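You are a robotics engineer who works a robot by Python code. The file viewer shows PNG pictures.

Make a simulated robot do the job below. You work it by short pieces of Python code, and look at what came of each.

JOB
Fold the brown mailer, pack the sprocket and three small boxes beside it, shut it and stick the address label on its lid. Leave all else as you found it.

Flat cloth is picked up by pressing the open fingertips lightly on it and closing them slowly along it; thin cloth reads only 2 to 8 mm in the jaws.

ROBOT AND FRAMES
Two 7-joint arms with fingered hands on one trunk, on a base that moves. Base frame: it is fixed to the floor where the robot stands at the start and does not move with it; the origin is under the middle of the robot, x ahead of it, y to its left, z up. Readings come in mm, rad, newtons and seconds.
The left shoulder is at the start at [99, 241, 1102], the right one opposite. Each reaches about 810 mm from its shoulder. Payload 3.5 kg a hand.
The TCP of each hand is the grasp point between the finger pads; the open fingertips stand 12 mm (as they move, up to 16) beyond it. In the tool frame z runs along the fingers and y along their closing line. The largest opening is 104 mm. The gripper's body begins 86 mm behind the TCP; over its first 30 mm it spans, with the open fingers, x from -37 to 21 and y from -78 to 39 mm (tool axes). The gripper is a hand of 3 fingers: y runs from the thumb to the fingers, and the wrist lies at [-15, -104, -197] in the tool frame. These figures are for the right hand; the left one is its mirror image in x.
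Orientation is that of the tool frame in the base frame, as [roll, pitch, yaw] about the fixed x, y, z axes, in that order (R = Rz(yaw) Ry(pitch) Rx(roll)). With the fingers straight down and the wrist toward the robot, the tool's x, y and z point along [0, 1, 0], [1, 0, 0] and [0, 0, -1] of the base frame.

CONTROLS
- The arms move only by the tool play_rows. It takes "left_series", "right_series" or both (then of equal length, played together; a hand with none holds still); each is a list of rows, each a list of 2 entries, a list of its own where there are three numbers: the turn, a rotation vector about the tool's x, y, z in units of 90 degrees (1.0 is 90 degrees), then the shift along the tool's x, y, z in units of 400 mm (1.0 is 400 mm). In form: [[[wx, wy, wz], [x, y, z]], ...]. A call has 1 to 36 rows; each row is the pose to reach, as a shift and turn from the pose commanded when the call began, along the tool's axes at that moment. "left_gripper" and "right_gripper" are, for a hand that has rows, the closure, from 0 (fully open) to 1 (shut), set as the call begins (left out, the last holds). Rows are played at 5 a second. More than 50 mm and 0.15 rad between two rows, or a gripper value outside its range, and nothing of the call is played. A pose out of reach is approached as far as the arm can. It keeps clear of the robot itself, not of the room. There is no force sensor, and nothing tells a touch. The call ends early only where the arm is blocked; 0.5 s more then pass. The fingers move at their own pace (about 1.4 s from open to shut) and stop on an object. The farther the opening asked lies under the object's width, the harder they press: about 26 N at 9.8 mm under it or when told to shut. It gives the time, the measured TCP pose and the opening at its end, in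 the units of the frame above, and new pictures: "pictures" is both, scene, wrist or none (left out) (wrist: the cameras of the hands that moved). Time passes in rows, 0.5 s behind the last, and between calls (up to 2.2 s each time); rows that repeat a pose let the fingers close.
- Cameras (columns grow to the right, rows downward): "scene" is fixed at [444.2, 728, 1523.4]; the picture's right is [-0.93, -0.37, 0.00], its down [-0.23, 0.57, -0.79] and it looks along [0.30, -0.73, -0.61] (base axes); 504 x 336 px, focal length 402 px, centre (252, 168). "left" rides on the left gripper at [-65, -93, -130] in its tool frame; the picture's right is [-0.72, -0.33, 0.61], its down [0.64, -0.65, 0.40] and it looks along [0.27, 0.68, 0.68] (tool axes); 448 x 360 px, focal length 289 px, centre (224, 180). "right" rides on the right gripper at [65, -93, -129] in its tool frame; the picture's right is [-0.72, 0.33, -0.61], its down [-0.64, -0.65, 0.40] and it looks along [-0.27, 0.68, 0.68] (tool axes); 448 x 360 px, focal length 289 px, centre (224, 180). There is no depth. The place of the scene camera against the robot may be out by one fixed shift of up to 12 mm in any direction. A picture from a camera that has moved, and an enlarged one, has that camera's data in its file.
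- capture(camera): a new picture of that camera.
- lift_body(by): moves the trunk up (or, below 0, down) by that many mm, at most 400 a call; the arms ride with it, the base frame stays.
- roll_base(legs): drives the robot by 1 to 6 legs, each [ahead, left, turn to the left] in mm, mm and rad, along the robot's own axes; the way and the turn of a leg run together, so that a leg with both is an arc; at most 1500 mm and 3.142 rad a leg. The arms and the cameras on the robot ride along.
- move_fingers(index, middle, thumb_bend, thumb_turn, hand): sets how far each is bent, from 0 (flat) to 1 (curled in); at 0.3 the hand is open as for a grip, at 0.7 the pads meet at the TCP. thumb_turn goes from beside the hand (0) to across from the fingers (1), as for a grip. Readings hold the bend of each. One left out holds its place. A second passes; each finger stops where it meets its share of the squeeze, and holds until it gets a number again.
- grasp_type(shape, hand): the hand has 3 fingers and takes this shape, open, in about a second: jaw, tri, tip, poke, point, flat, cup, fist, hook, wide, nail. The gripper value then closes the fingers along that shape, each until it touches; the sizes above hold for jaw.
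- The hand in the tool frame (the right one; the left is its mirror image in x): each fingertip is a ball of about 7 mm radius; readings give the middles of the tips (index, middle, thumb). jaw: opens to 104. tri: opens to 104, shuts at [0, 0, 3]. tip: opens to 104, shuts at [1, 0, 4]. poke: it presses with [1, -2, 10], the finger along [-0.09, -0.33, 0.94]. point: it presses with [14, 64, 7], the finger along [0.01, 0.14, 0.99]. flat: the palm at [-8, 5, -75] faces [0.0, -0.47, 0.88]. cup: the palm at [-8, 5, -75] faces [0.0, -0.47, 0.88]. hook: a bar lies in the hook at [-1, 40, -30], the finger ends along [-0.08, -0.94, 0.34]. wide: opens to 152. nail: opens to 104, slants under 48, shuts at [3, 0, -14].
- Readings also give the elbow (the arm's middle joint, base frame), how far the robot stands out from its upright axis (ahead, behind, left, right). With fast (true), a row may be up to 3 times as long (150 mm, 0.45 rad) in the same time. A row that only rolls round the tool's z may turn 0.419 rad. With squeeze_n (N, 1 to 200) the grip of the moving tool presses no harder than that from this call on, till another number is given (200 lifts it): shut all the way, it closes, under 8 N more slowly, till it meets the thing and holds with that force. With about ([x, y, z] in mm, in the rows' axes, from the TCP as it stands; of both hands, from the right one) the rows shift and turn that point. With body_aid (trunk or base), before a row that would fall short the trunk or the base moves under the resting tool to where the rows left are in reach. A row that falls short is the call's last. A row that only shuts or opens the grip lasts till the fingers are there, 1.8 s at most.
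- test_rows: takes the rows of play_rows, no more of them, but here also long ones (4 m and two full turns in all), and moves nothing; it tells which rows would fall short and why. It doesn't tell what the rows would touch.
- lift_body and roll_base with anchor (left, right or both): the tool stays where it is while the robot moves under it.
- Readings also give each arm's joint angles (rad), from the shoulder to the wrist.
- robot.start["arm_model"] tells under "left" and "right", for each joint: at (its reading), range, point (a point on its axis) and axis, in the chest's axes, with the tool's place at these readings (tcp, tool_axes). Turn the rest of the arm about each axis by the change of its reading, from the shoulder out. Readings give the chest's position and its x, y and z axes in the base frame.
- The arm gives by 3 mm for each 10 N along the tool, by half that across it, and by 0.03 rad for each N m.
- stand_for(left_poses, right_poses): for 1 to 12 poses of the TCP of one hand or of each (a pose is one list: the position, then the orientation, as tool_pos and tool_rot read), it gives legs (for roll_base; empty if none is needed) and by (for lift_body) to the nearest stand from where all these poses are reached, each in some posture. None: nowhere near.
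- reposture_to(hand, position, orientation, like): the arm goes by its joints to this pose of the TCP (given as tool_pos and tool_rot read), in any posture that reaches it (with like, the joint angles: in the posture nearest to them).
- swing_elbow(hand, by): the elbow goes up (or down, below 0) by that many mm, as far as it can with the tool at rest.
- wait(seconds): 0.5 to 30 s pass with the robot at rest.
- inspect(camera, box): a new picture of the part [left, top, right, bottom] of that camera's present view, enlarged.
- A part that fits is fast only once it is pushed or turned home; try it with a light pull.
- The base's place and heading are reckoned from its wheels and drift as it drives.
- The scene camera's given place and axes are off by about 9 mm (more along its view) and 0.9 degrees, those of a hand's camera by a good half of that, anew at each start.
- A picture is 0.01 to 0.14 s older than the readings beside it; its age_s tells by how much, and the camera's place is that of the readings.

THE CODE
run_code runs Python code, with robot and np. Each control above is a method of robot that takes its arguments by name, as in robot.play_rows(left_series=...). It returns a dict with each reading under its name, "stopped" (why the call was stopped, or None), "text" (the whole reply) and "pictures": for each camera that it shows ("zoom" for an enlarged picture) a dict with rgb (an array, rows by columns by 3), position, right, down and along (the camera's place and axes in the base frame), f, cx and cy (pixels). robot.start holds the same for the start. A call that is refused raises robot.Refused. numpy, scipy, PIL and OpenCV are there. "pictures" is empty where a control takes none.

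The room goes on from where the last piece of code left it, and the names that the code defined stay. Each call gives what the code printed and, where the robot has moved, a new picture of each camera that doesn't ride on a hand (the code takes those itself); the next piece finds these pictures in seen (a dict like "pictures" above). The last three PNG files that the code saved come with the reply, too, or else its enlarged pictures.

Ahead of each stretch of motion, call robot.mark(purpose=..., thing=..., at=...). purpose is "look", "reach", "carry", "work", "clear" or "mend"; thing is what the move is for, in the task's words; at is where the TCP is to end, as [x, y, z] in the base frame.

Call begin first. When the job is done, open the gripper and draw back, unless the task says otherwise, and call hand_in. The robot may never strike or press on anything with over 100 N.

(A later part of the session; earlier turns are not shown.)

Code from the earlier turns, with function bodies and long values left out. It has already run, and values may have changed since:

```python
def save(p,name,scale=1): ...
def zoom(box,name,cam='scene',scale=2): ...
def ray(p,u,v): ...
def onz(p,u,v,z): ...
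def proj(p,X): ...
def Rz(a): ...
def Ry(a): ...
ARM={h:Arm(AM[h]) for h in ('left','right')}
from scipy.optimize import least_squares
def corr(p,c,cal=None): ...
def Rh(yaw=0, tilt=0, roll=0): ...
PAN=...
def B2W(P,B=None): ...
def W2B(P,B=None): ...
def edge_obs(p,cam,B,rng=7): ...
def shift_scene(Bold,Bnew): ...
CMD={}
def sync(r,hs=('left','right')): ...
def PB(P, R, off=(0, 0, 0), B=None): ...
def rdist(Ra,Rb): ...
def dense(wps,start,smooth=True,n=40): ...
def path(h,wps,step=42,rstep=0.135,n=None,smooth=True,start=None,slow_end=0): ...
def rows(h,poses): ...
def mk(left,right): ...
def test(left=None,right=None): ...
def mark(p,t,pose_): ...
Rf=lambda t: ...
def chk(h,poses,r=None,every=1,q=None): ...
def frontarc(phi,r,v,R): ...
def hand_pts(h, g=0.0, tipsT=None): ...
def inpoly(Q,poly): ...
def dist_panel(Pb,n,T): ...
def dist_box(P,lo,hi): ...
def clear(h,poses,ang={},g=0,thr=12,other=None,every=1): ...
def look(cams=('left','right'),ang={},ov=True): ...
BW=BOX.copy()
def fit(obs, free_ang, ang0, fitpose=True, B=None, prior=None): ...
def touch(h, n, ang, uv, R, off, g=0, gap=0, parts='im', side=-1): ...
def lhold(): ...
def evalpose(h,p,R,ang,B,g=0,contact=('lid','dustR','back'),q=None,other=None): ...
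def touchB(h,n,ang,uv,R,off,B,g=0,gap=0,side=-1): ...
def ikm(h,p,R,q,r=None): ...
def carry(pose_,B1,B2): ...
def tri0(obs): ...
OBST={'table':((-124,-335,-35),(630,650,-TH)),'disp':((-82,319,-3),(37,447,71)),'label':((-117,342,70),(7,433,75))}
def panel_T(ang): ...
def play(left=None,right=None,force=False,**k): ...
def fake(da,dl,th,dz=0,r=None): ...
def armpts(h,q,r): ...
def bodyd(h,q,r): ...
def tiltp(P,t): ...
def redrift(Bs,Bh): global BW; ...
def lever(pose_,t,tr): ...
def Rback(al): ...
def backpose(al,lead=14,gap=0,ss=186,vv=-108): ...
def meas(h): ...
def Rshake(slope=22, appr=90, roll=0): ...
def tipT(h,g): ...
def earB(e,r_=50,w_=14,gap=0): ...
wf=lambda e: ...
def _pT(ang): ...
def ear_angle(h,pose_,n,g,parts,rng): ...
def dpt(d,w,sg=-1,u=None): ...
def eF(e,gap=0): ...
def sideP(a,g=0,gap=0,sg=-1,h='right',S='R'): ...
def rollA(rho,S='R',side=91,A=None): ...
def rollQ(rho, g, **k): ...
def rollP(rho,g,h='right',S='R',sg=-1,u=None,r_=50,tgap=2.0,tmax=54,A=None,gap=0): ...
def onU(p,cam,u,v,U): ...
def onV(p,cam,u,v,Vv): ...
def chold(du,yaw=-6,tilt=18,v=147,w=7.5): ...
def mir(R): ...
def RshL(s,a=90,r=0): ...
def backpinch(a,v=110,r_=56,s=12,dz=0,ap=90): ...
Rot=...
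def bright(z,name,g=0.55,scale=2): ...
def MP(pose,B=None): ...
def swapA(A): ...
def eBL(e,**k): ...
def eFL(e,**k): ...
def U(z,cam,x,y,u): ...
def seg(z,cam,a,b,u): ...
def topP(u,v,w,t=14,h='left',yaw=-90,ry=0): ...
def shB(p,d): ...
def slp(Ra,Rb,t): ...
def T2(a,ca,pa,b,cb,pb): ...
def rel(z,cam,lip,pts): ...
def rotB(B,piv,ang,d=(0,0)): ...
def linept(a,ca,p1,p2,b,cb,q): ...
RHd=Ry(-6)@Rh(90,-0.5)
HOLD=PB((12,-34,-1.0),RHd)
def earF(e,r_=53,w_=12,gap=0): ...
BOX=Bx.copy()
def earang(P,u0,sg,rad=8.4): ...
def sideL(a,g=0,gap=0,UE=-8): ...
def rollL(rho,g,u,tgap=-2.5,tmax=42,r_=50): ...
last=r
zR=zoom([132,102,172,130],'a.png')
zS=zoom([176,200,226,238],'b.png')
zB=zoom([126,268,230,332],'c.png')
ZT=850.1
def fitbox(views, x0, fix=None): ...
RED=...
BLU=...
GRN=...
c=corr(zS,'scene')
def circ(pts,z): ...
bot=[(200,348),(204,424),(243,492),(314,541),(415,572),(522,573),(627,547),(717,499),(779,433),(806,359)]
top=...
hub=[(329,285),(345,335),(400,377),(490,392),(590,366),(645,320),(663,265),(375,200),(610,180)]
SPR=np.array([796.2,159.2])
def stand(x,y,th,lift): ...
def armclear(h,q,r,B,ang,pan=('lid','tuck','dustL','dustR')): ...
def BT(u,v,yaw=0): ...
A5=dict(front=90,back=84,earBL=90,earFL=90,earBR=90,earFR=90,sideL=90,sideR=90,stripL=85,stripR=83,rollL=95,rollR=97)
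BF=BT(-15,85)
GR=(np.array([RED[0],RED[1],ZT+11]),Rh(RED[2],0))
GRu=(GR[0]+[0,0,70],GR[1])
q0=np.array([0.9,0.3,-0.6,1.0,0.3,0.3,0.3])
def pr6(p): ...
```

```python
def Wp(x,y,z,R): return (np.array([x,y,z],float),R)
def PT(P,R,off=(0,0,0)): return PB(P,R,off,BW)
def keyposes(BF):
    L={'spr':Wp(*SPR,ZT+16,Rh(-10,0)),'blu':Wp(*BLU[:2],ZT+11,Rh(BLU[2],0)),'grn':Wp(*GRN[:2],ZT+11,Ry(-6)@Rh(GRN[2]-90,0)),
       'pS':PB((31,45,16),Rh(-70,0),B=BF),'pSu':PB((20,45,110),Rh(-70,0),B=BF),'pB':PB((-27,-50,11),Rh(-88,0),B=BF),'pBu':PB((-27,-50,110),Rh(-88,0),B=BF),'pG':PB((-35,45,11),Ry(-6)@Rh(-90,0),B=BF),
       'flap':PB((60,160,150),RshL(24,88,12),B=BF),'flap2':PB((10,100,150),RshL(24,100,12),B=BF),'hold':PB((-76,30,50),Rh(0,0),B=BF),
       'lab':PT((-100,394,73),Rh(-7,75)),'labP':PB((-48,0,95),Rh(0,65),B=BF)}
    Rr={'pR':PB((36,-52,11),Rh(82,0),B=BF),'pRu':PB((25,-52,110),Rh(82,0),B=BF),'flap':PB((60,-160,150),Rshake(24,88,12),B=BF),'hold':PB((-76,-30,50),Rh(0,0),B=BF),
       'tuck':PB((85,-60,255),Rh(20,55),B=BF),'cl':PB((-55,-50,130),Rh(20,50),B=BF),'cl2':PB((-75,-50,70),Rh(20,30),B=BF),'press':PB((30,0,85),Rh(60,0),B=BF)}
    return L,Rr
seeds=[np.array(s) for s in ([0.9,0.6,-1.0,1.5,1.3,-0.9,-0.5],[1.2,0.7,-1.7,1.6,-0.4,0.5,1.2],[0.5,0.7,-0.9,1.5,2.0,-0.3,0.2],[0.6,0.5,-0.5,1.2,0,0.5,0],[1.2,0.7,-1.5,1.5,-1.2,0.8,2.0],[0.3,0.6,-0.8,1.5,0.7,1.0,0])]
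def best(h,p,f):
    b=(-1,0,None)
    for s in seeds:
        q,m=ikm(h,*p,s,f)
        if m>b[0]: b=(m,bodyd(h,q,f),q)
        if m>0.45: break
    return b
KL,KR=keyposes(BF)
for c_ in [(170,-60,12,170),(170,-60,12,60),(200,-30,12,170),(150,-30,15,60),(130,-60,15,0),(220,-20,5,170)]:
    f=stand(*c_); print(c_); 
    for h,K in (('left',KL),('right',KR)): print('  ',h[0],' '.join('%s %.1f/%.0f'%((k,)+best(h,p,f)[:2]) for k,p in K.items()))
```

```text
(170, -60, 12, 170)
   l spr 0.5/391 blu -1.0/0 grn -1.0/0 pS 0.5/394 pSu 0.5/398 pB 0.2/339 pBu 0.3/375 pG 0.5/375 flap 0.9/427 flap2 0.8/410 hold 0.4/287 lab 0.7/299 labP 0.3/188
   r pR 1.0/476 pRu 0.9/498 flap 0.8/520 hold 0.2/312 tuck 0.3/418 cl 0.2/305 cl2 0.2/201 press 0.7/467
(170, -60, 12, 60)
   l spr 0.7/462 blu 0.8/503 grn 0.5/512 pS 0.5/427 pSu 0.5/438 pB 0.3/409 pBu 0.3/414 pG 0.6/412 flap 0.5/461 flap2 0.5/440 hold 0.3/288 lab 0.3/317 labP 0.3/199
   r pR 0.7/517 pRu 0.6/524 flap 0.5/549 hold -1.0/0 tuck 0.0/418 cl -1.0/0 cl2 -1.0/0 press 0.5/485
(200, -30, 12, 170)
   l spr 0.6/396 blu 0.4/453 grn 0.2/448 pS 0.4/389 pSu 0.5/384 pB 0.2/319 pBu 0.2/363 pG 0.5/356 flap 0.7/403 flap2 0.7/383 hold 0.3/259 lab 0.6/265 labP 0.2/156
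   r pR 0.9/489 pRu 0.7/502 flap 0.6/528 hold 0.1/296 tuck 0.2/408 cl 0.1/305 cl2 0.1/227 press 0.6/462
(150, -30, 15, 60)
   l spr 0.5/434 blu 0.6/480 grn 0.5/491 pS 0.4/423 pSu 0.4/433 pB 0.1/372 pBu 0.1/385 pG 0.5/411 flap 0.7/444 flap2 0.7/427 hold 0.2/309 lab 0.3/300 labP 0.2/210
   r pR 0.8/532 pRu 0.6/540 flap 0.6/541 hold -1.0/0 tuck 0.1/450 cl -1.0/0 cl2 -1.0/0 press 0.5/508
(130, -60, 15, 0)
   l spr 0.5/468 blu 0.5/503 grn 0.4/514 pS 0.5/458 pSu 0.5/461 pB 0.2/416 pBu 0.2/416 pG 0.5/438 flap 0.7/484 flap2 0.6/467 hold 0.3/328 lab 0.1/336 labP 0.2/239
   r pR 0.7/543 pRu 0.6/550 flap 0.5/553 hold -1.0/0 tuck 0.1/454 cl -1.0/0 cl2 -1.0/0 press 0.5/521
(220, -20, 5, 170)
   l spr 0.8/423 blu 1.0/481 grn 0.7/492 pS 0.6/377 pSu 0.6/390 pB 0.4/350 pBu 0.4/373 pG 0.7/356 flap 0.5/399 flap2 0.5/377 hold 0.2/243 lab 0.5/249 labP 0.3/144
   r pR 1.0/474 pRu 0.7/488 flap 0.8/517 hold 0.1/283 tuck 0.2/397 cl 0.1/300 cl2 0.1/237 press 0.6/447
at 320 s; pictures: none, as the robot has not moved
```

```python
def keyposes(BF):
    L={'spr':Wp(*SPR,ZT+16,Rh(-10,0)),'blu':Wp(*BLU[:2],ZT+11,Rh(BLU[2],0)),'grn':Wp(*GRN[:2],ZT+11,Ry(-6)@Rh(GRN[2]-90,0)),
       'pS':PB((31,45,16),Rh(-70,0),B=BF),'pB':PB((-27,-50,11),Rh(-88,0),B=BF),'pG':PB((-35,45,11),Ry(-6)@Rh(-90,0),B=BF),
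       'sup':PB((88,108,185),RshL(15,90,0),B=BF),'flap2':PB((10,100,150),RshL(24,100,12),B=BF),'hold':PB((-76,-20,50),Rh(-15,15),B=BF),
       'lab':PT((-100,394,73),Rh(-7,75)),'labP':PB((-48,0,95),Rh(0,65),B=BF)}
    Rr={'pR':PB((36,-52,11),Rh(82,0),B=BF),'flap':PB((60,-160,150),Rshake(24,88,12),B=BF),'hold':PB((-76,20,50),Rh(15,15),B=BF),
       'tuck':PB((55,-20,265),Rh(10,25),B=BF),'tuck2':PB((-20,-20,185),Rh(10,15),B=BF),'cl':PB((-50,-40,130),Rh(5,10),B=BF),'cl2':PB((-100,-40,70),Rh(5,20),B=BF),'press':PB((30,0,85),Rh(60,0),B=BF)}
    return L,Rr
for B_,cs in ((BT(45,75),[(220,-40,5,170),(235,-50,0,170),(240,-20,5,220)]),(BT(45,75,10),[(220,-40,5,170),(235,-50,8,170)])):
  KL,KR=keyposes(B_); print(B_)
  for c_ in cs:
    f=stand(*c_); print(c_); 
    for h,K in (('left',KL),('right',KR)): print('  ',h[0],' '.join('%s %.1f/%.0f'%((k,)+best(h,p,f)[:2]) for k,p in K.items()))
q0=np.array([1.2,0.6,-0.6,0.8,0.3,-1.0,0.5])
for B_ in (BT(45,75),BT(45,75,10),BT(45,95,10)):
  for x,y,th,l in [(340,-400,60,170),(350,-400,55,170),(320,-420,60,80),(310,-430,58,20)]:
    f=stand(x,y,th,l); q,m=ikm('right',*GR,q0,f); P=armpts('right',q,f); print((x,y,th,l),'m %.2f'%m,'d %.0f'%np.linalg.norm(P[5]-P[1]),'lid %.0f'%armclear('right',q,f,B_,A5),'elb',P[3].round())
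```

```text
[ 702.28 -100.95    5.47  852.8 ]
(220, -40, 5, 170)
   l spr 0.8/430 blu 0.9/483 grn 0.7/492 pS 0.5/384 pB 0.3/358 pG 0.6/386 sup 0.9/425 flap2 0.7/414 hold 0.4/263 lab 0.5/268 labP 0.3/199
   r pR 0.9/457 flap 0.9/501 hold 0.3/292 tuck 0.3/396 tuck2 0.2/350 cl 0.2/337 cl2 0.1/275 press 0.9/464
(235, -50, 0, 170)
   l spr 1.0/452 blu 1.1/504 grn 0.8/510 pS 0.7/410 pB 0.5/367 pG 0.8/397 sup 0.8/444 flap2 0.6/423 hold 0.4/249 lab 0.6/284 labP 0.3/192
   r pR 0.8/439 flap 1.0/488 hold 0.3/274 tuck 0.4/379 tuck2 0.2/332 cl 0.2/319 cl2 0.2/257 press 0.9/445
(240, -20, 5, 220)
   l spr 0.7/396 blu 0.8/457 grn 0.7/468 pS 0.4/365 pB 0.1/293 pG 0.5/351 sup 0.8/389 flap2 0.9/383 hold 0.3/237 lab 0.5/250 labP 0.1/169
   r pR 0.9/436 flap 0.8/482 hold 0.4/282 tuck 0.3/385 tuck2 0.2/341 cl 0.2/329 cl2 0.3/271 press 1.0/450
[ 702.28 -100.95   15.47  852.8 ]
(220, -40, 5, 170)
   l spr 0.8/430 blu 0.9/483 grn 0.7/492 pS 0.6/385 pB 0.3/358 pG 0.6/374 sup 0.7/379 flap2 0.6/370 hold 0.3/260 lab 0.5/268 labP 0.1/188
   r pR 0.8/446 flap 0.9/486 hold 0.3/319 tuck 0.4/417 tuck2 0.2/376 cl 0.2/366 cl2 0.1/317 press 0.9/464
(235, -50, 8, 170)
   l spr 0.8/427 blu 0.9/478 grn 0.7/488 pS 0.6/380 pB 0.3/355 pG 0.6/366 sup 0.7/378 flap2 0.5/367 hold 0.3/245 lab 0.5/279 labP 0.1/172
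   r pR 0.8/459 flap 0.9/496 hold 0.2/301 tuck 0.3/399 tuck2 0.1/358 cl 0.1/348 cl2 0.1/299 press 0.9/467
(340, -400, 60, 170) m -1.00 d 582 lid 58 elb [ 814. -332. 1171.]
(350, -400, 55, 170) m -1.00 d 579 lid 57 elb [ 817. -376. 1144.]
(320, -420, 60, 80) m 0.65 d 566 lid 45 elb [ 832. -386. 1070.]
(310, -430, 58, 20) m 0.73 d 559 lid 49 elb [ 838. -391. 1028.]
(340, -400, 60, 170) m -1.00 d 582 lid 50 elb [ 814. -332. 1171.]
(350, -400, 55, 170) m -1.00 d 579 lid 52 elb [ 817. -376. 1144.]
(320, -420, 60, 80) m 0.65 d 566 lid 45 elb [ 832. -386. 1070.]
(310, -430, 58, 20) m 0.73 d 559 lid 48 elb [ 838. -391. 1028.]
(340, -400, 60, 170) m -1.00 d 582 lid 59 elb [ 814. -332. 1171.]
(350, -400, 55, 170) m -1.00 d 579 lid 65 elb [ 817. -376. 1144.]
(320, -420, 60, 80) m 0.65 d 566 lid 62 elb [ 832. -386. 1070.]
(310, -430, 58, 20) m 0.73 d 559 lid 65 elb [ 838. -391. 1028.]
at 320 s; pictures: none, as the robot has not moved
```

```python
BF=BT(45,75,3.0)
def RF_(x,y,z,yaw,tilt=0,r=None):
    r=last if r is None else r; X,Y,th=r['robot x, y, heading']; th=np.degrees(th); return (np.array([X,Y,0])+Rz(th)@np.array([x,y,z],float),Rz(th)@Rh(yaw,tilt))
TRV=RF_(300,-550,1110,-20)
rp=path('right',[(HOLD[0]+[0,0,14],HOLD[1]),PB((10,-36,112),RHd),PB((-10,-200,170),Rh(62,0)),TRV],step=45)
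Lp=CMD['left']; Lend=carry(Lp,BOX,BF)
lp=[Lp]*4+path('left',[Lend],step=28,slow_end=15)
print(len(rp),len(lp)); clear('right',rp[:8],A5,g=0,thr=8,other=(lp,0.92)); test(left=lp,right=rp); chk('right',rp,every=3)
f=stand(320,-400,62,50); print(RF_(300,-550,1110,-20,r=f))
```

```text
18 12
TEST 12 18 right hand would fall short: row 16, 17, 18 (row 16: joint 6, 7 at its end (1 is at the shoulder); short by 16.0 mm and 0.07 rad; another posture of the arm reaches the last pose; with body_aid the robot looks for a place from which the rows are in reach)
left fingertips at the last pose, as now bent (base frame): [[635.0, -3.0, 884.0], [653.0, 0.0, 886.0], [640.0, 17.0, 884.0]]
right fingertips at the last pose, as now bent (base frame): [[592.0, -793.0, 1104.0], [596.0, -811.0, 1105.0], [485.0, -778.0, 1108.0]]
0 tcp [ 10. -34.  42.] wrist [   4. -136.  241.] elb [-144. -360.  319.] q [ 1.26  0.61 -1.63  1.63 -1.6   0.73  2.46] m0.55 j7 
3 tcp [  6. -72. 138.] wrist [ -10. -175.  336.] elb [-166. -407.  352.] q [ 1.33  0.8  -1.45  1.87 -1.63  0.91  2.74] m0.26 j7 
6 tcp [  -9. -196.  169.] wrist [ -44. -296.  366.] elb [-253. -482.  377.] q [ 1.28  1.19 -1.32  2.01 -1.53  0.93  2.81] m0.19 j7 
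9 tcp [ -30. -295.  199.] wrist [ -97. -382.  395.] elb [-342. -514.  421.] q [ 1.92  1.52 -1.93  2.1  -1.5   0.84  2.97] m0.03 j7 ERR 4 1
12 tcp [ -60. -387.  225.] wrist [-154. -434.  422.] elb [-357. -446.  614.] q [ 0.06  2.32 -0.57  2.17 -0.47  0.15  2.43] m0.25 j2 
15 tcp [ -97. -472.  246.] wrist [-203. -480.  444.] elb [-389. -420.  643.] q [ 0.18  2.47 -0.84  2.16  0.06  0.1   2.13] m0.10 j2 
17 tcp [-126. -524.  257.] wrist [-230. -505.  454.] elb [-399. -407.  655.] q [ 0.2   2.54 -0.98  2.13  0.22  0.08  2.13] m0.03 j2 
(array([ 946.46, -393.33, 1110.  ]), array([[-0.67,  0.74,  0.  ],
       [ 0.74,  0.67,  0.  ],
       [ 0.  ,  0.  , -1.  ]]))
at 322 s; pictures: scene
```

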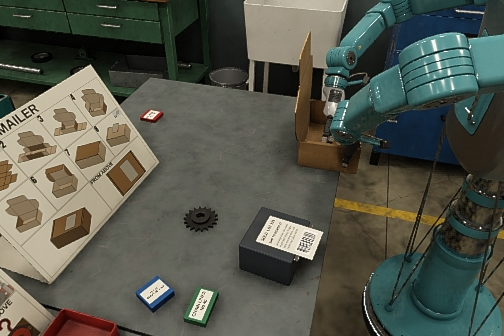

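```python
for tv in [(340,-640,1090,-25,40),(380,-600,1090,-10,35),(360,-620,1080,-5,25)]:
    TRV=RF_(*tv); Rt=Rz(-BOX[2])@TRV[1]
    rp=path('right',[(HOLD[0]+[0,0,14],HOLD[1]),PB((10,-36,112),RHd),PB((0,-230,165),slp(RHd,Rt,0.3)),TRV],step=48)
    print(tv,len(rp)); t=robot.test_rows(**mk(None,rp)); print(t['text'][:200]); q=chk('right',rp,every=6)
    f=stand(320,-400,62,50); T1=RF_(tv[0],tv[1],tv[2]-120,tv[3],tv[4],r=f)
    pp=path('right',[(GR[0]+[-20,-30,70],GR[1]),GR],start=T1); q=chk('right',pp,r=f,q=q,every=5); print('lid',armclear('right',q,f,BF,A5))
```

```text
(340, -640, 1090, -25, 40) 18
every row is in reach
right fingertips at the last pose, as now bent (base frame): [[638.0, -877.0, 1119.0], [638.0, -894.0, 1124.0], [555.0, -859.0, 1052.0]]
0 tcp [ 10. -34.  46.] wrist [   4. -136.  245.] elb [-144. -361.  322.] q [ 1.27  0.62 -1.62  1.64 -1.6   0.73  2.46] m0.54 j7 
6 tcp [   2. -216.  162.] wrist [ -93. -322.  335.] elb [-305. -501.  367.] q [ 0.91  1.34 -1.06  2.15 -1.8   0.62  2.81] m0.19 j7 
12 tcp [ -36. -438.  209.] wrist [-222. -470.  330.] elb [-501. -478.  318.] q [ 2.26  2.18 -2.23  2.19 -1.91  0.48  2.92] m0.09 j7 
17 tcp [ -84. -613.  237.] wrist [-280. -554.  322.] elb [-494. -410.  212.] q [ 2.68  2.54 -2.06  1.97 -2.09  0.71  2.97] m0.03 j2 ERR 6 1
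0 tcp [ 450. -185.  116.] wrist [ 300. -305.  223.] elb [  67. -359.   78.] q [ 2.94  2.54 -2.01  1.96 -2.16  0.97  2.97] m0.03 j1 ERR 20 5
5 tcp [530. -68.  89.] wrist [406. -85. 274.] elb [ 219. -195.  451.] q [-0.46  2.36 -0.28  1.52  1.36 -0.42  1.7 ] m0.20 j2 
8 tcp [569. -24.   8.] wrist [463. -27. 205.] elb [ 256. -157.  341.] q [-1.05  2.27  0.34  0.99  1.64 -0.63  1.3 ] m0.11 j1 
lid 94.38363933031275
(380, -600, 1090, -10, 35) 17
every row is in reach
right fingertips at the last pose, as now bent (base frame): [[673.0, -819.0, 1116.0], [678.0, -836.0, 1120.0], [582.0, -823.0, 1056.0]]
0 tcp [ 10. -34.  45.] wrist [   4. -136.  243.] elb [-144. -361.  321.] q [ 1.27  0.62 -1.63  1.63 -1.6   0.73  2.46] m0.54 j7 
6 tcp [   2. -215.  162.] wrist [ -77. -327.  338.] elb [-295. -499.  374.] q [ 1.06  1.32 -1.2   2.09 -1.61  0.65  2.64] m0.36 j7 
12 tcp [ -25. -432.  211.] wrist [-198. -489.  341.] elb [-453. -510.  455.] q [ 1.19  1.92 -1.53  2.08 -0.6   0.07  1.92] m0.43 j4 
16 tcp [ -45. -572.  237.] wrist [-244. -557.  339.] elb [-502. -497.  428.] q [ 1.53  2.06 -1.79  1.92 -0.22 -0.03  1.74] m0.50 j2 
0 tcp [ 440. -146.  117.] wrist [ 299. -276.  232.] elb [ 105. -444.  342.] q [ 1.4   2.11 -1.63  2.01 -0.09 -0.15  1.77] m0.46 j2 
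5 tcp [517. -78.  96.] wrist [ 387. -116.  274.] elb [ 217. -338.  290.] q [ 0.52  1.55 -0.39  1.65  0.86 -1.04  1.14] m0.86 j4 
9 tcp [569. -24.   8.] wrist [463. -27. 205.] elb [ 241. -197.  195.] q [ 1.04  0.95 -0.56  0.99  0.53 -1.24  0.91] m0.76 j6 
lid 66.15874560486213
(360, -620, 1080, -5, 25) 16
every row is in reach
right fingertips at the last pose, as now bent (base frame): [[659.0, -838.0, 1098.0], [667.0, -854.0, 1100.0], [561.0, -851.0, 1054.0]]
0 tcp [ 10. -34.  46.] wrist [   4. -136.  244.] elb [-144. -361.  321.] q [ 1.27  0.62 -1.62  1.64 -1.6   0.73  2.46] m0.54 j7 
6 tcp [   1. -224.  164.] wrist [ -70. -332.  346.] elb [-293. -499.  379.] q [ 1.13  1.32 -1.24  2.06 -1.55  0.7   2.62] m0.38 j7 
12 tcp [ -39. -469.  211.] wrist [-197. -522.  360.] elb [-450. -506.  478.] q [ 1.    1.96 -1.35  1.98 -0.56  0.22  1.99] m0.54 j4 
15 tcp [ -64. -592.  227.] wrist [-243. -596.  362.] elb [-480. -499.  474.] q [ 1.15  2.04 -1.52  1.77 -0.18  0.2   1.81] m0.53 j2 
0 tcp [ 443. -168.  107.] wrist [ 328. -295.  250.] elb [ 119. -424.  384.] q [ 1.06  2.11 -1.42  1.87 -0.07  0.06  1.84] m0.46 j2 
5 tcp [518. -81.  92.] wrist [ 397. -119.  276.] elb [ 216. -261.  436.] q [-0.24  2.17 -0.29  1.61  1.19 -0.45  1.53] m0.40 j2 
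9 tcp [569. -24.   8.] wrist [463. -27. 205.] elb [ 256. -160.  340.] q [-1.05  2.26  0.37  0.99  1.62 -0.64  1.31] m0.10 j1 
lid 94.5171944299635
at 325 s; pictures: scene
```

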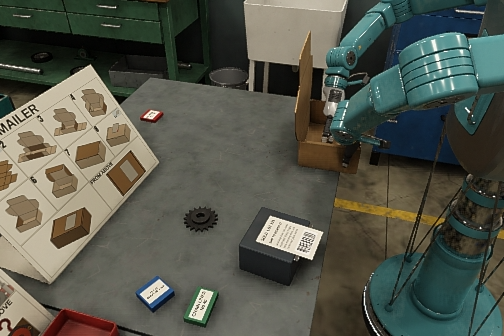

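```python
TRV=RF_(380,-600,1090,-10,35); Rt=Rz(-BOX[2])@TRV[1]
rp=[(HOLD[0]+[0,0,20],HOLD[1])]+path('right',[PB((10,-36,112),RHd),PB((0,-230,165),slp(RHd,Rt,0.3)),TRV],step=48,start=(HOLD[0]+[0,0,20],HOLD[1]))
lp=[Lp]*4+path('left',[Lend],step=26,slow_end=15)
clear('right',rp[:8],A5,g=0,thr=8,other=(lp,0.92))
mark('carry','brown mailer',Lend)
r=play(left=lp,right=rp); BOX=BT(45,75,0)
V=look(('left','scene'),A5)
```

```text
r 0 ['base/i 7']
left n 12 tcpB [ 92.34 246.92  36.  ] errB [-1.56 -0.67  3.  ] rot err 0.003 open 8.4 tipsB [[87.6, 237.5, 33.4], [102.7, 237.9, 35.4], [92.8, 256.3, 33.3]] q [1.471, 0.508, -2.098, 0.822, -0.394, 1.016, 1.346]
right n 17 tcpB [ -47.67 -572.74  237.1 ] errB [-2.75 -0.9  -0.1 ] rot err 0.003 open 101.1 tipsB [[3.4, -573.8, 269.0], [0.7, -591.4, 267.7], [-95.6, -565.3, 201.9]] q [1.504, 2.061, -1.787, 1.913, -0.965, -0.037, 2.491]
at 330 s; pictures: scene, a.png, b.png
```

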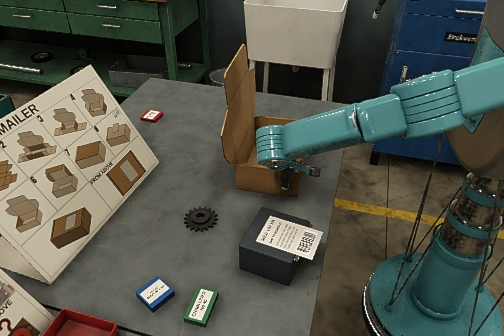

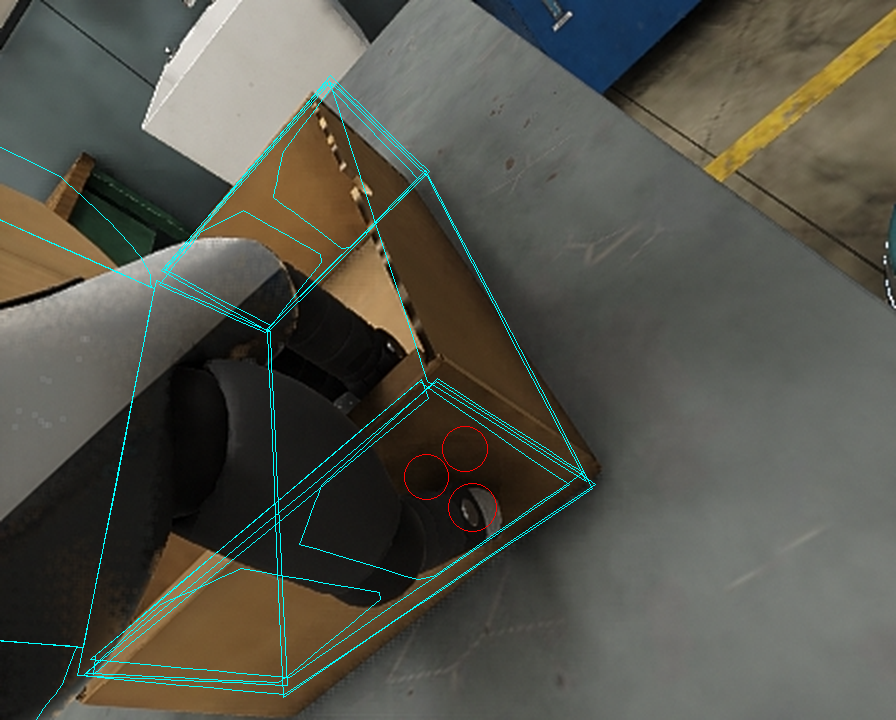

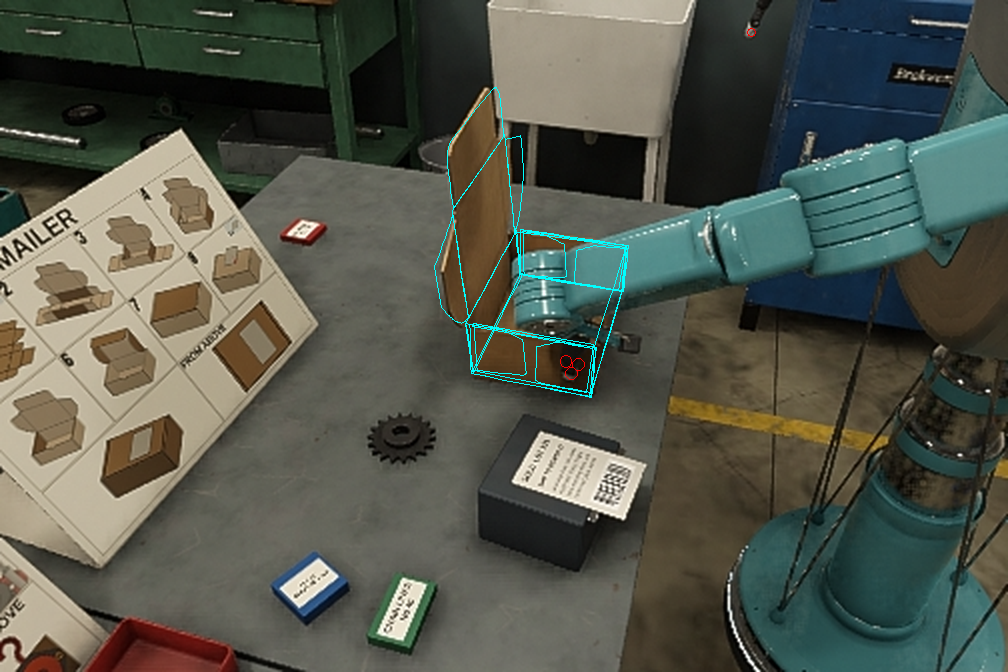

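```python
pL,RL=CMD['left']; TL=RF_(520,235,1035,-45,8)
lp=[CMD['left']]+path('left',[(pL+[0,0,75],RL),TL],step=45)
BOX=BT(45,72,5); clear('left',lp,A5,g=[0.75,0.5,0.4]+[0.3]*10,thr=8); test(left=lp)
mark('clear','brown mailer',TL)
r=play(left=lp,lg=0.3)
V=look(('left','scene'),A5,ov=False); z=zoom([205,35,330,210],'c.png')
```

```text
l 0 ['earFL/i 7', 'rollL/i 5']
TEST 9 0 every row is in reach
left fingertips at the last pose, as now bent (base frame): [[625.0, 13.0, 1034.0], [634.0, 26.0, 1036.0], [613.0, 28.0, 1032.0]]
left n 9 tcpB [-58.22 139.24 182.6 ] errB [ 0.37 -0.09  0.4 ] rot err 0.003 open 71.5 tipsB [[-32.1, 103.8, 185.1], [-20.2, 116.3, 185.0], [-88.4, 169.5, 173.4]] q [2.197, 0.866, -2.552, 1.794, -0.946, 0.216, 2.714]
at 334 s; pictures: scene, a.png, b.png, c.png
```

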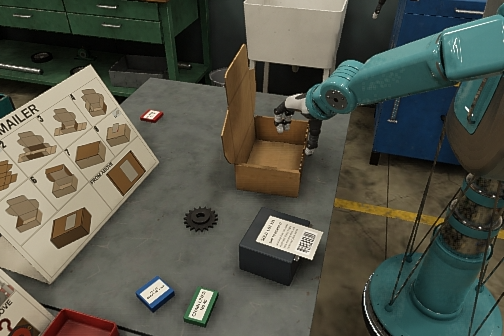

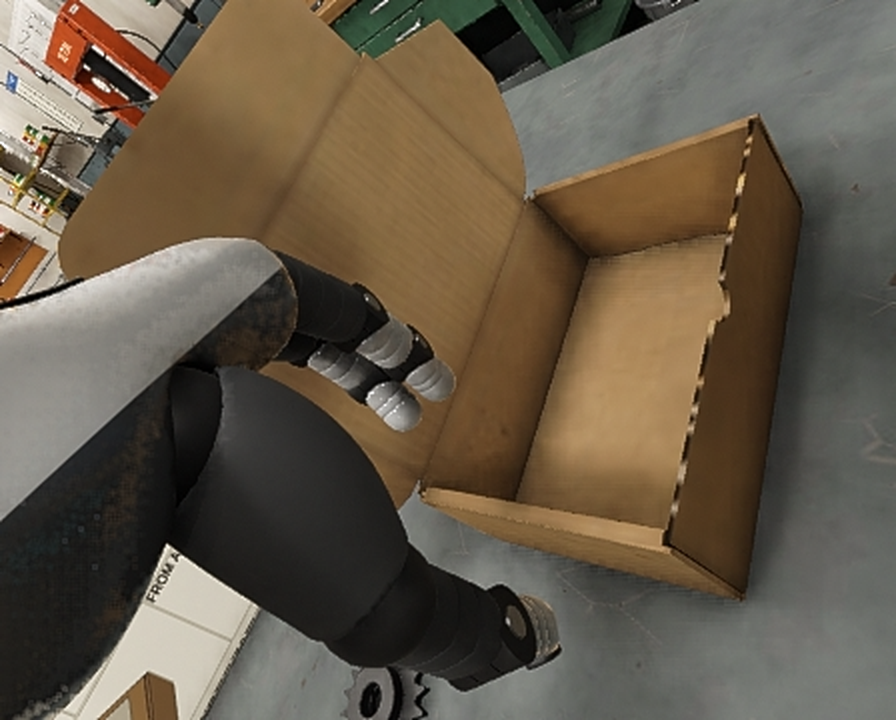

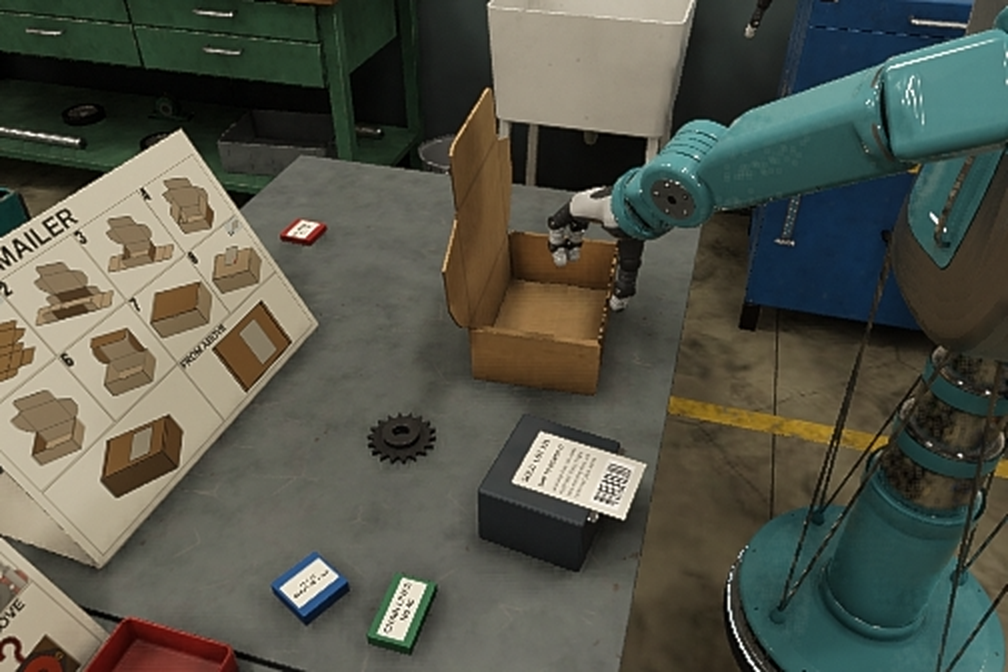

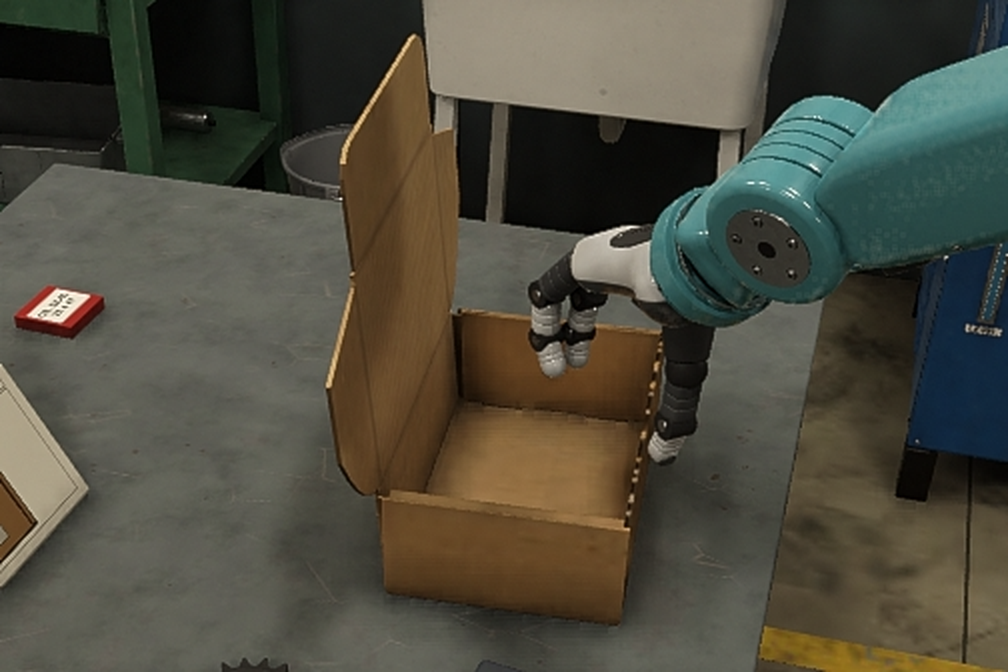

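```python
pl2=V['left']
oh=[(pl2,'left',743,599,'sideL',(-77.5,119,-2.7)),(pl2,'left',669,546,'sideL',(-77.5,196,-1.3)),(pl2,'left',421,494,'sideL',(77.5,196,-1.3)),(pl2,'left',757,116,'sideR',(-77.5,-196,-1.3)),(pl2,'left',802,205,'sideR',(-77.5,-119,-1.3)),
(pl2,'left',587,258,'base',(75.2,-111)),(pl2,'left',365,55,'lid',(301.5,-104)),(pl2,'left',440,20,'dustR',(271,-175)),(pl2,'left',526,199,'lid',(154,-106))]
Bh,Ah=fit(oh,['back','lid'],A5)
osc=[(z,'scene',385,591,'sideL',(77.5,119,-2.7)),(z,'scene',622,624,'sideL',(-77.5,119,-2.7)),(z,'scene',628,529,'sideL',(-77.5,196,-2)),(z,'scene',384,498,'sideL',(77.5,196,-2)),(z,'scene',462,401,'base',(75.2,-111)),(z,'scene',460,311,'sideR',(77.5,-196,-1.3)),(z,'scene',329,387,'dustL',(218.5,175,-1.3)),(z,'scene',450,129,'dustR',(271,-175))]
Bs,As=fit(osc,['back','lid'],A5)
BOX=Bh.copy(); A5.update(back=Ah['back'],lid=Ah['lid']); OSC=osc
def leg(x,y,th,r=None):
    r=last if r is None else r; X,Y,H=r['robot x, y, heading']; d=Rz(-np.degrees(H))[:2,:2]@np.array([x-X,y-Y]); t=np.radians(th)-H
    M=np.eye(2) if abs(t)<1e-6 else np.array([[np.sin(t),-(1-np.cos(t))],[1-np.cos(t),np.sin(t)]])/t
    return [float(a) for a in np.linalg.solve(M,d)]+[float(t)]
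def sweep(lg_,r=None,dz=0,A=None,g={'left':0.3,'right':0}):
    r=last if r is None else r; A=A5 if A is None else A
    for s in np.linspace(0,1,9):
        t=lg_[2]*s; M=np.eye(2)*s if abs(t)<1e-6 else np.array([[np.sin(t),-(1-np.cos(t))],[1-np.cos(t),np.sin(t)]])/lg_[2]; d=M@lg_[:2]
        f=fake(d[0],d[1],np.degrees(t),dz,r); o=[]
        X,Y,H=r['robot x, y, heading']; X2,Y2,H2=f['robot x, y, heading']
        for h in ('left','right'):
            p,R=CMD[h]; p2=np.array([X2,Y2,dz])+Rz(np.degrees(t))@(p-[X,Y,0]); P,rr,nm=hand_pts(h,g[h]); Pw=p2+P@(Rz(np.degrees(t))@R).T; T=panel_T(A)
            dd=min([(dist_panel(W2B(Pw),n,T)-rr).min() for n in PAN]+[(dist_box(W2B(Pw,BW),*b)-rr).min() for b in OBST.values()])
            o.append((h[0],p2.round().tolist(),round(dd),round(armclear(h,r[h+'_joint angles'],f,BOX,A))))
        print(np.round([X2,Y2]),o)
LG=leg(318,-400,62); print(LG); sweep(LG)
```

```text
B [706.75 -99.31   9.76 852.8 ] in table frame [49.6  76.21  0.  ] 4.28424837224351 {'back': 86.2, 'lid': -2.7} res [-1.04 -0.41  0.29  0.12  0.56  0.4   0.09 -0.35 -0.54  0.13  0.16 -1.28 -0.18  1.47  0.67 -0.63  0.14  2.37]
B [ 705.78 -101.56    9.48  852.8 ] in table frame [48.43 74.06  0.  ] 4.004553164459609 {'back': 81.4, 'lid': 2.9} res [ 0.38  0.08 -0.71  0.89  1.48  1.07 -0.31 -0.43 -1.14 -2.22  0.56 -2.7  -0.03 43.05  0.01 -1.22]
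[80.90668688425038, -186.6828723123057, 0.9081041362364843]
[ 149. -300.] [('l', [620.0, 22.0, 1035.0], 99, 237), ('r', [628.0, -824.0, 1090.0], 355, 631)]
[ 164. -320.] [('l', [595.0, 53.0, 1035.0], 101, 270), ('r', [699.0, -787.0, 1090.0], 334, 600)]
[ 181. -339.] [('l', [568.0, 81.0, 1035.0], 103, 302), ('r', [766.0, -742.0, 1090.0], 308, 561)]
[ 201. -355.] [('l', [537.0, 106.0, 1035.0], 98, 337), ('r', [827.0, -689.0, 1090.0], 278, 508)]
[ 222. -370.] [('l', [504.0, 127.0, 1035.0], 105, 372), ('r', [882.0, -630.0, 1090.0], 246, 454)]
[ 244. -381.] [('l', [468.0, 144.0, 1035.0], 103, 408), ('r', [930.0, -566.0, 1090.0], 218, 400)]
[ 268. -390.] [('l', [431.0, 157.0, 1035.0], 110, 443), ('r', [971.0, -496.0, 1090.0], 199, 347)]
[ 293. -397.] [('l', [393.0, 165.0, 1035.0], 127, 478), ('r', [1003.0, -422.0, 1090.0], 196, 296)]
[ 318. -400.] [('l', [353.0, 170.0, 1035.0], 153, 512), ('r', [1026.0, -345.0, 1090.0], 187, 249)]
at 334 s; pictures: none, as the robot has not moved
```

```python
OSC[6]=(z,'scene',329,387,'dustL',(271,175,-1.3)); Bs,As=fit(OSC,['back','lid'],A5)
robot.mark(purpose='reach',thing='small red box (oil seal)',at=[float(a) for a in GR[0]])
r=robot.roll_base(legs=[LG]); last=r; print(r['stopped'],r['robot x, y, heading'])
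if not r['stopped']:
    r=robot.lift_body(by=-120); last=r; print(r['stopped'],r['chest position'],r['robot x, y, heading'])
sync(r); print(CMD['left'][0],CMD['right'][0],r['right_joint angles'],r['left_joint angles'])
V=look(('left','right','scene'),A5)
```

```text
B [ 706.13 -101.68    9.88  852.8 ] in table frame [48.76 73.91  0.  ] 4.40392469523911 {'back': 92.0, 'lid': -13.0} res [ 0.8   0.38 -0.12  0.5   2.07  0.7   0.1  -0.15 -2.29 -2.16 -0.64 -2.65 -2.57  0.36  2.07 -0.29]
None [315.8, -392.8, 1.071]
None [343.6, -341.4, 1153.8] [316.1, -392.8, 1.071]
[362.1 173.2 916. ] [1028.8 -350.7  970.5] [1.634, 2.183, -1.791, 1.974, -0.188, 0.031, 1.681] [2.368, 0.96, -2.578, 1.944, -1.3, 0.236, 3.032]
at 339 s; pictures: scene, a.png, b.png, c.png
```

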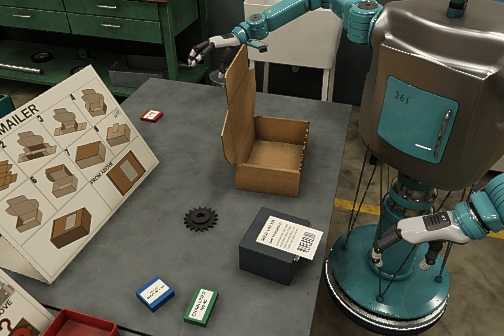

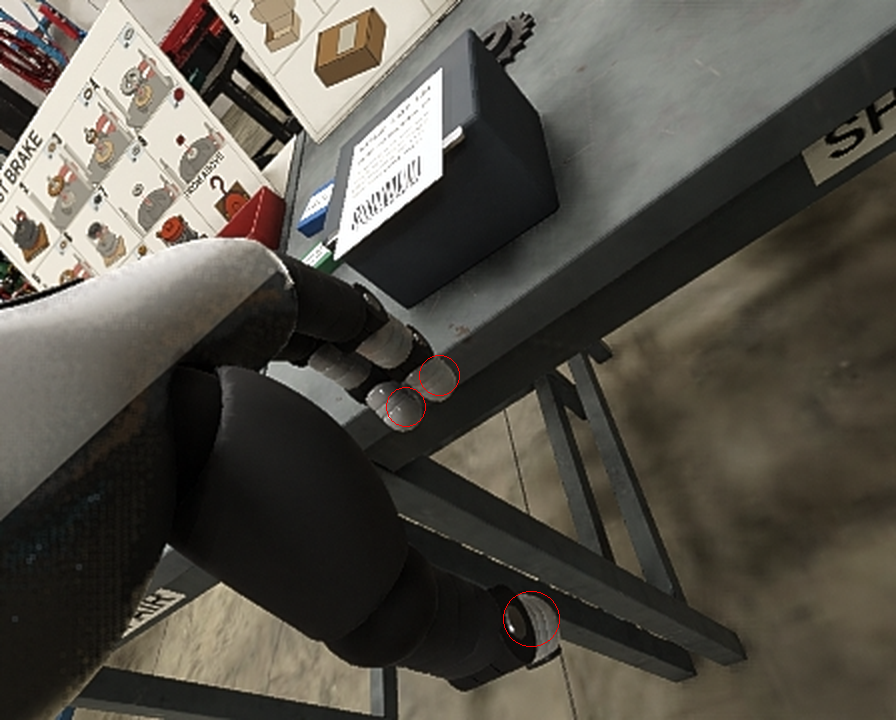

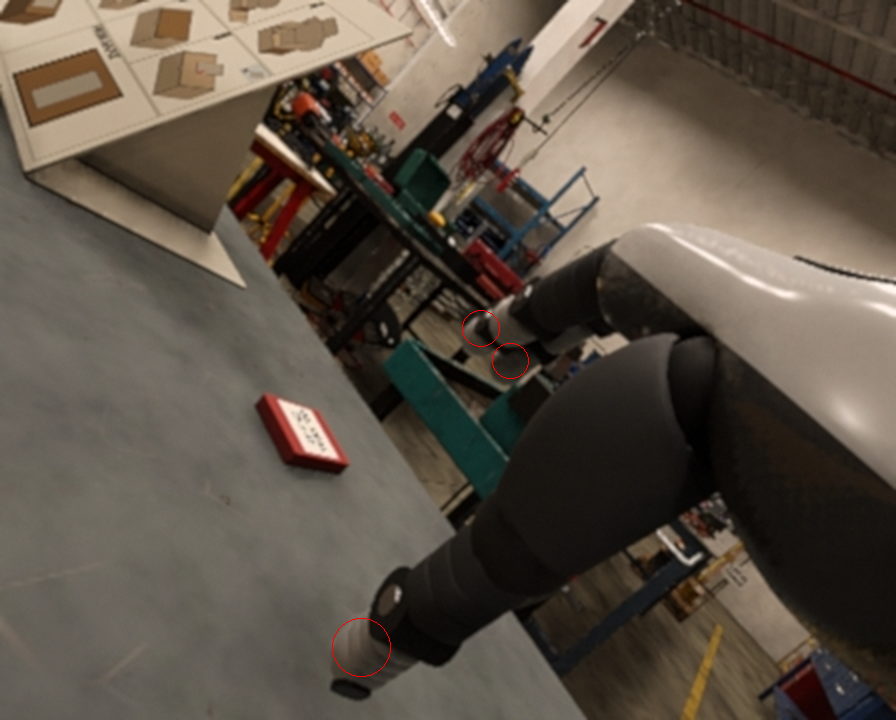

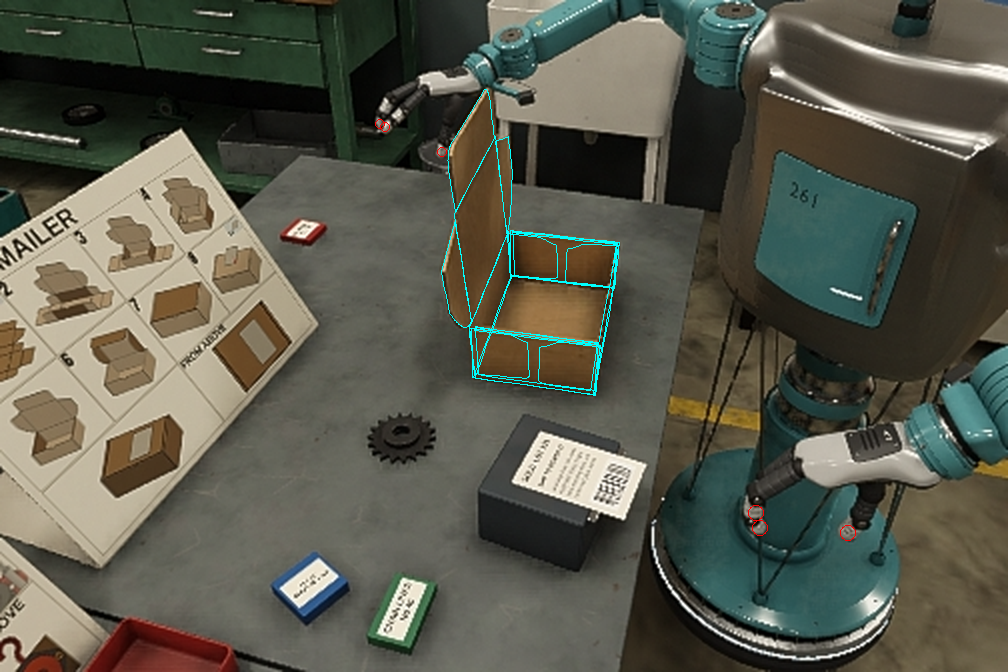

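```python
zr=zoom([115,185,187,245],'a.png','right'); 
c=corr(zr,'right')
for sx in (1,-1):
  for sy in (1,-1): print(sx,sy,[(proj(c,np.array([RED[0],RED[1],ZT])+Rz(RED[2])@[sx*26.5,sy*26.5,t*11])*2).round() for t in (0,1)])
GR=(np.array([RED[0],RED[1],ZT+12]),Rh(RED[2],0)); PRE=(GR[0]+[-12,-8,55],Rh(RED[2]+3,6))
rp=path('right',[PRE,GR]); test(right=rp); q=chk('right',rp,every=3); print(armclear('right',q,last,BOX,A5))
```

```text
1 1 [array([476., 273.]), array([534., 212.])]
1 -1 [array([660., 598.]), array([723., 533.])]
-1 1 [array([145., 173.]), array([209., 104.])]
-1 -1 [array([325., 530.]), array([395., 457.])]
TEST 0 9 every row is in reach
right fingertips at the last pose, as now bent (base frame): [[1210.0, -183.0, 858.0], [1211.0, -200.0, 857.0], [1092.0, -194.0, 861.0]]
0 tcp [ 299. -275.  117.] wrist [ 154. -401.  231.] elb [ -43. -568.  338.] q [ 1.37  2.04 -1.59  1.97 -0.04 -0.17  1.73] m0.52 j2 
3 tcp [ 361. -210.  102.] wrist [ 211. -281.  252.] elb [  43. -493.  324.] q [ 0.72  1.7  -0.8   1.77  0.67 -0.69  1.32] m0.74 j4 
6 tcp [ 404. -174.   71.] wrist [ 273. -188.  252.] elb [  84. -392.  222.] q [ 0.98  1.17 -0.63  1.35  0.62 -1.24  1.01] m0.76 j6 
8 tcp [ 423. -165.    9.] wrist [ 318. -166.  206.] elb [  90. -328.  205.] q [ 1.12  0.96 -0.7   0.93  0.6  -1.2   0.92] m0.81 j6 
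61.8328093908093
at 339 s; pictures: scene, a.png
```

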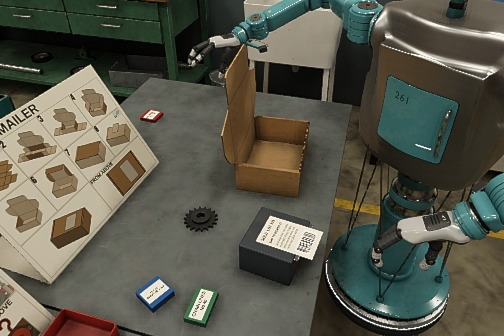

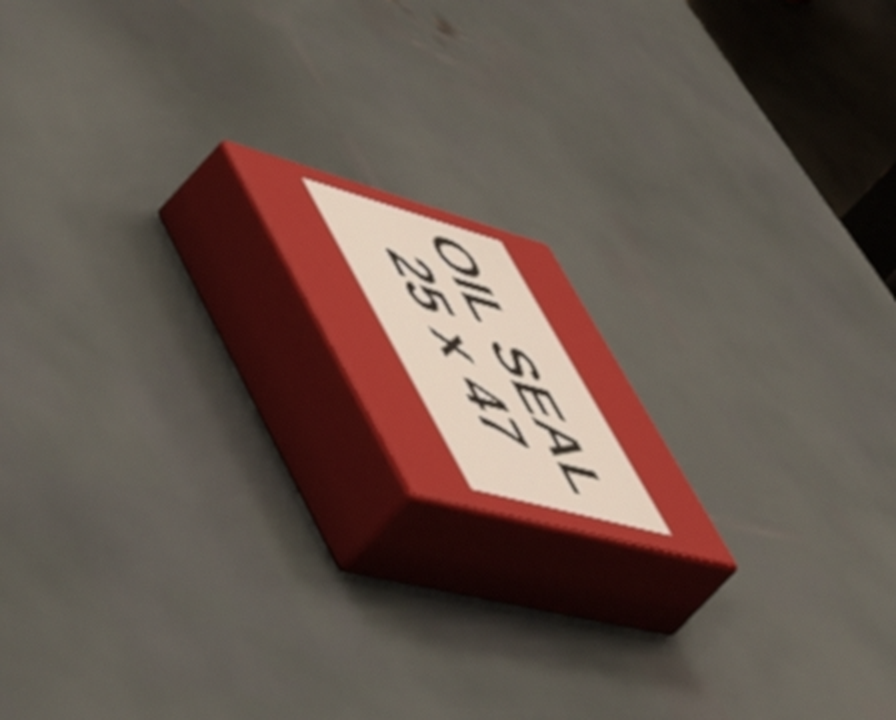

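```python
import inspect as _i
s=robot.capture(camera='scene')['pictures']['scene']; save(s,'s.png',2)
p=robot.capture(camera='right')['pictures']['right']; save(p,'r.png',2)
p=robot.capture(camera='left')['pictures']['left']; save(p,'l.png',2)
```

```text
at 339 s; pictures: s.png, r.png, l.png
```

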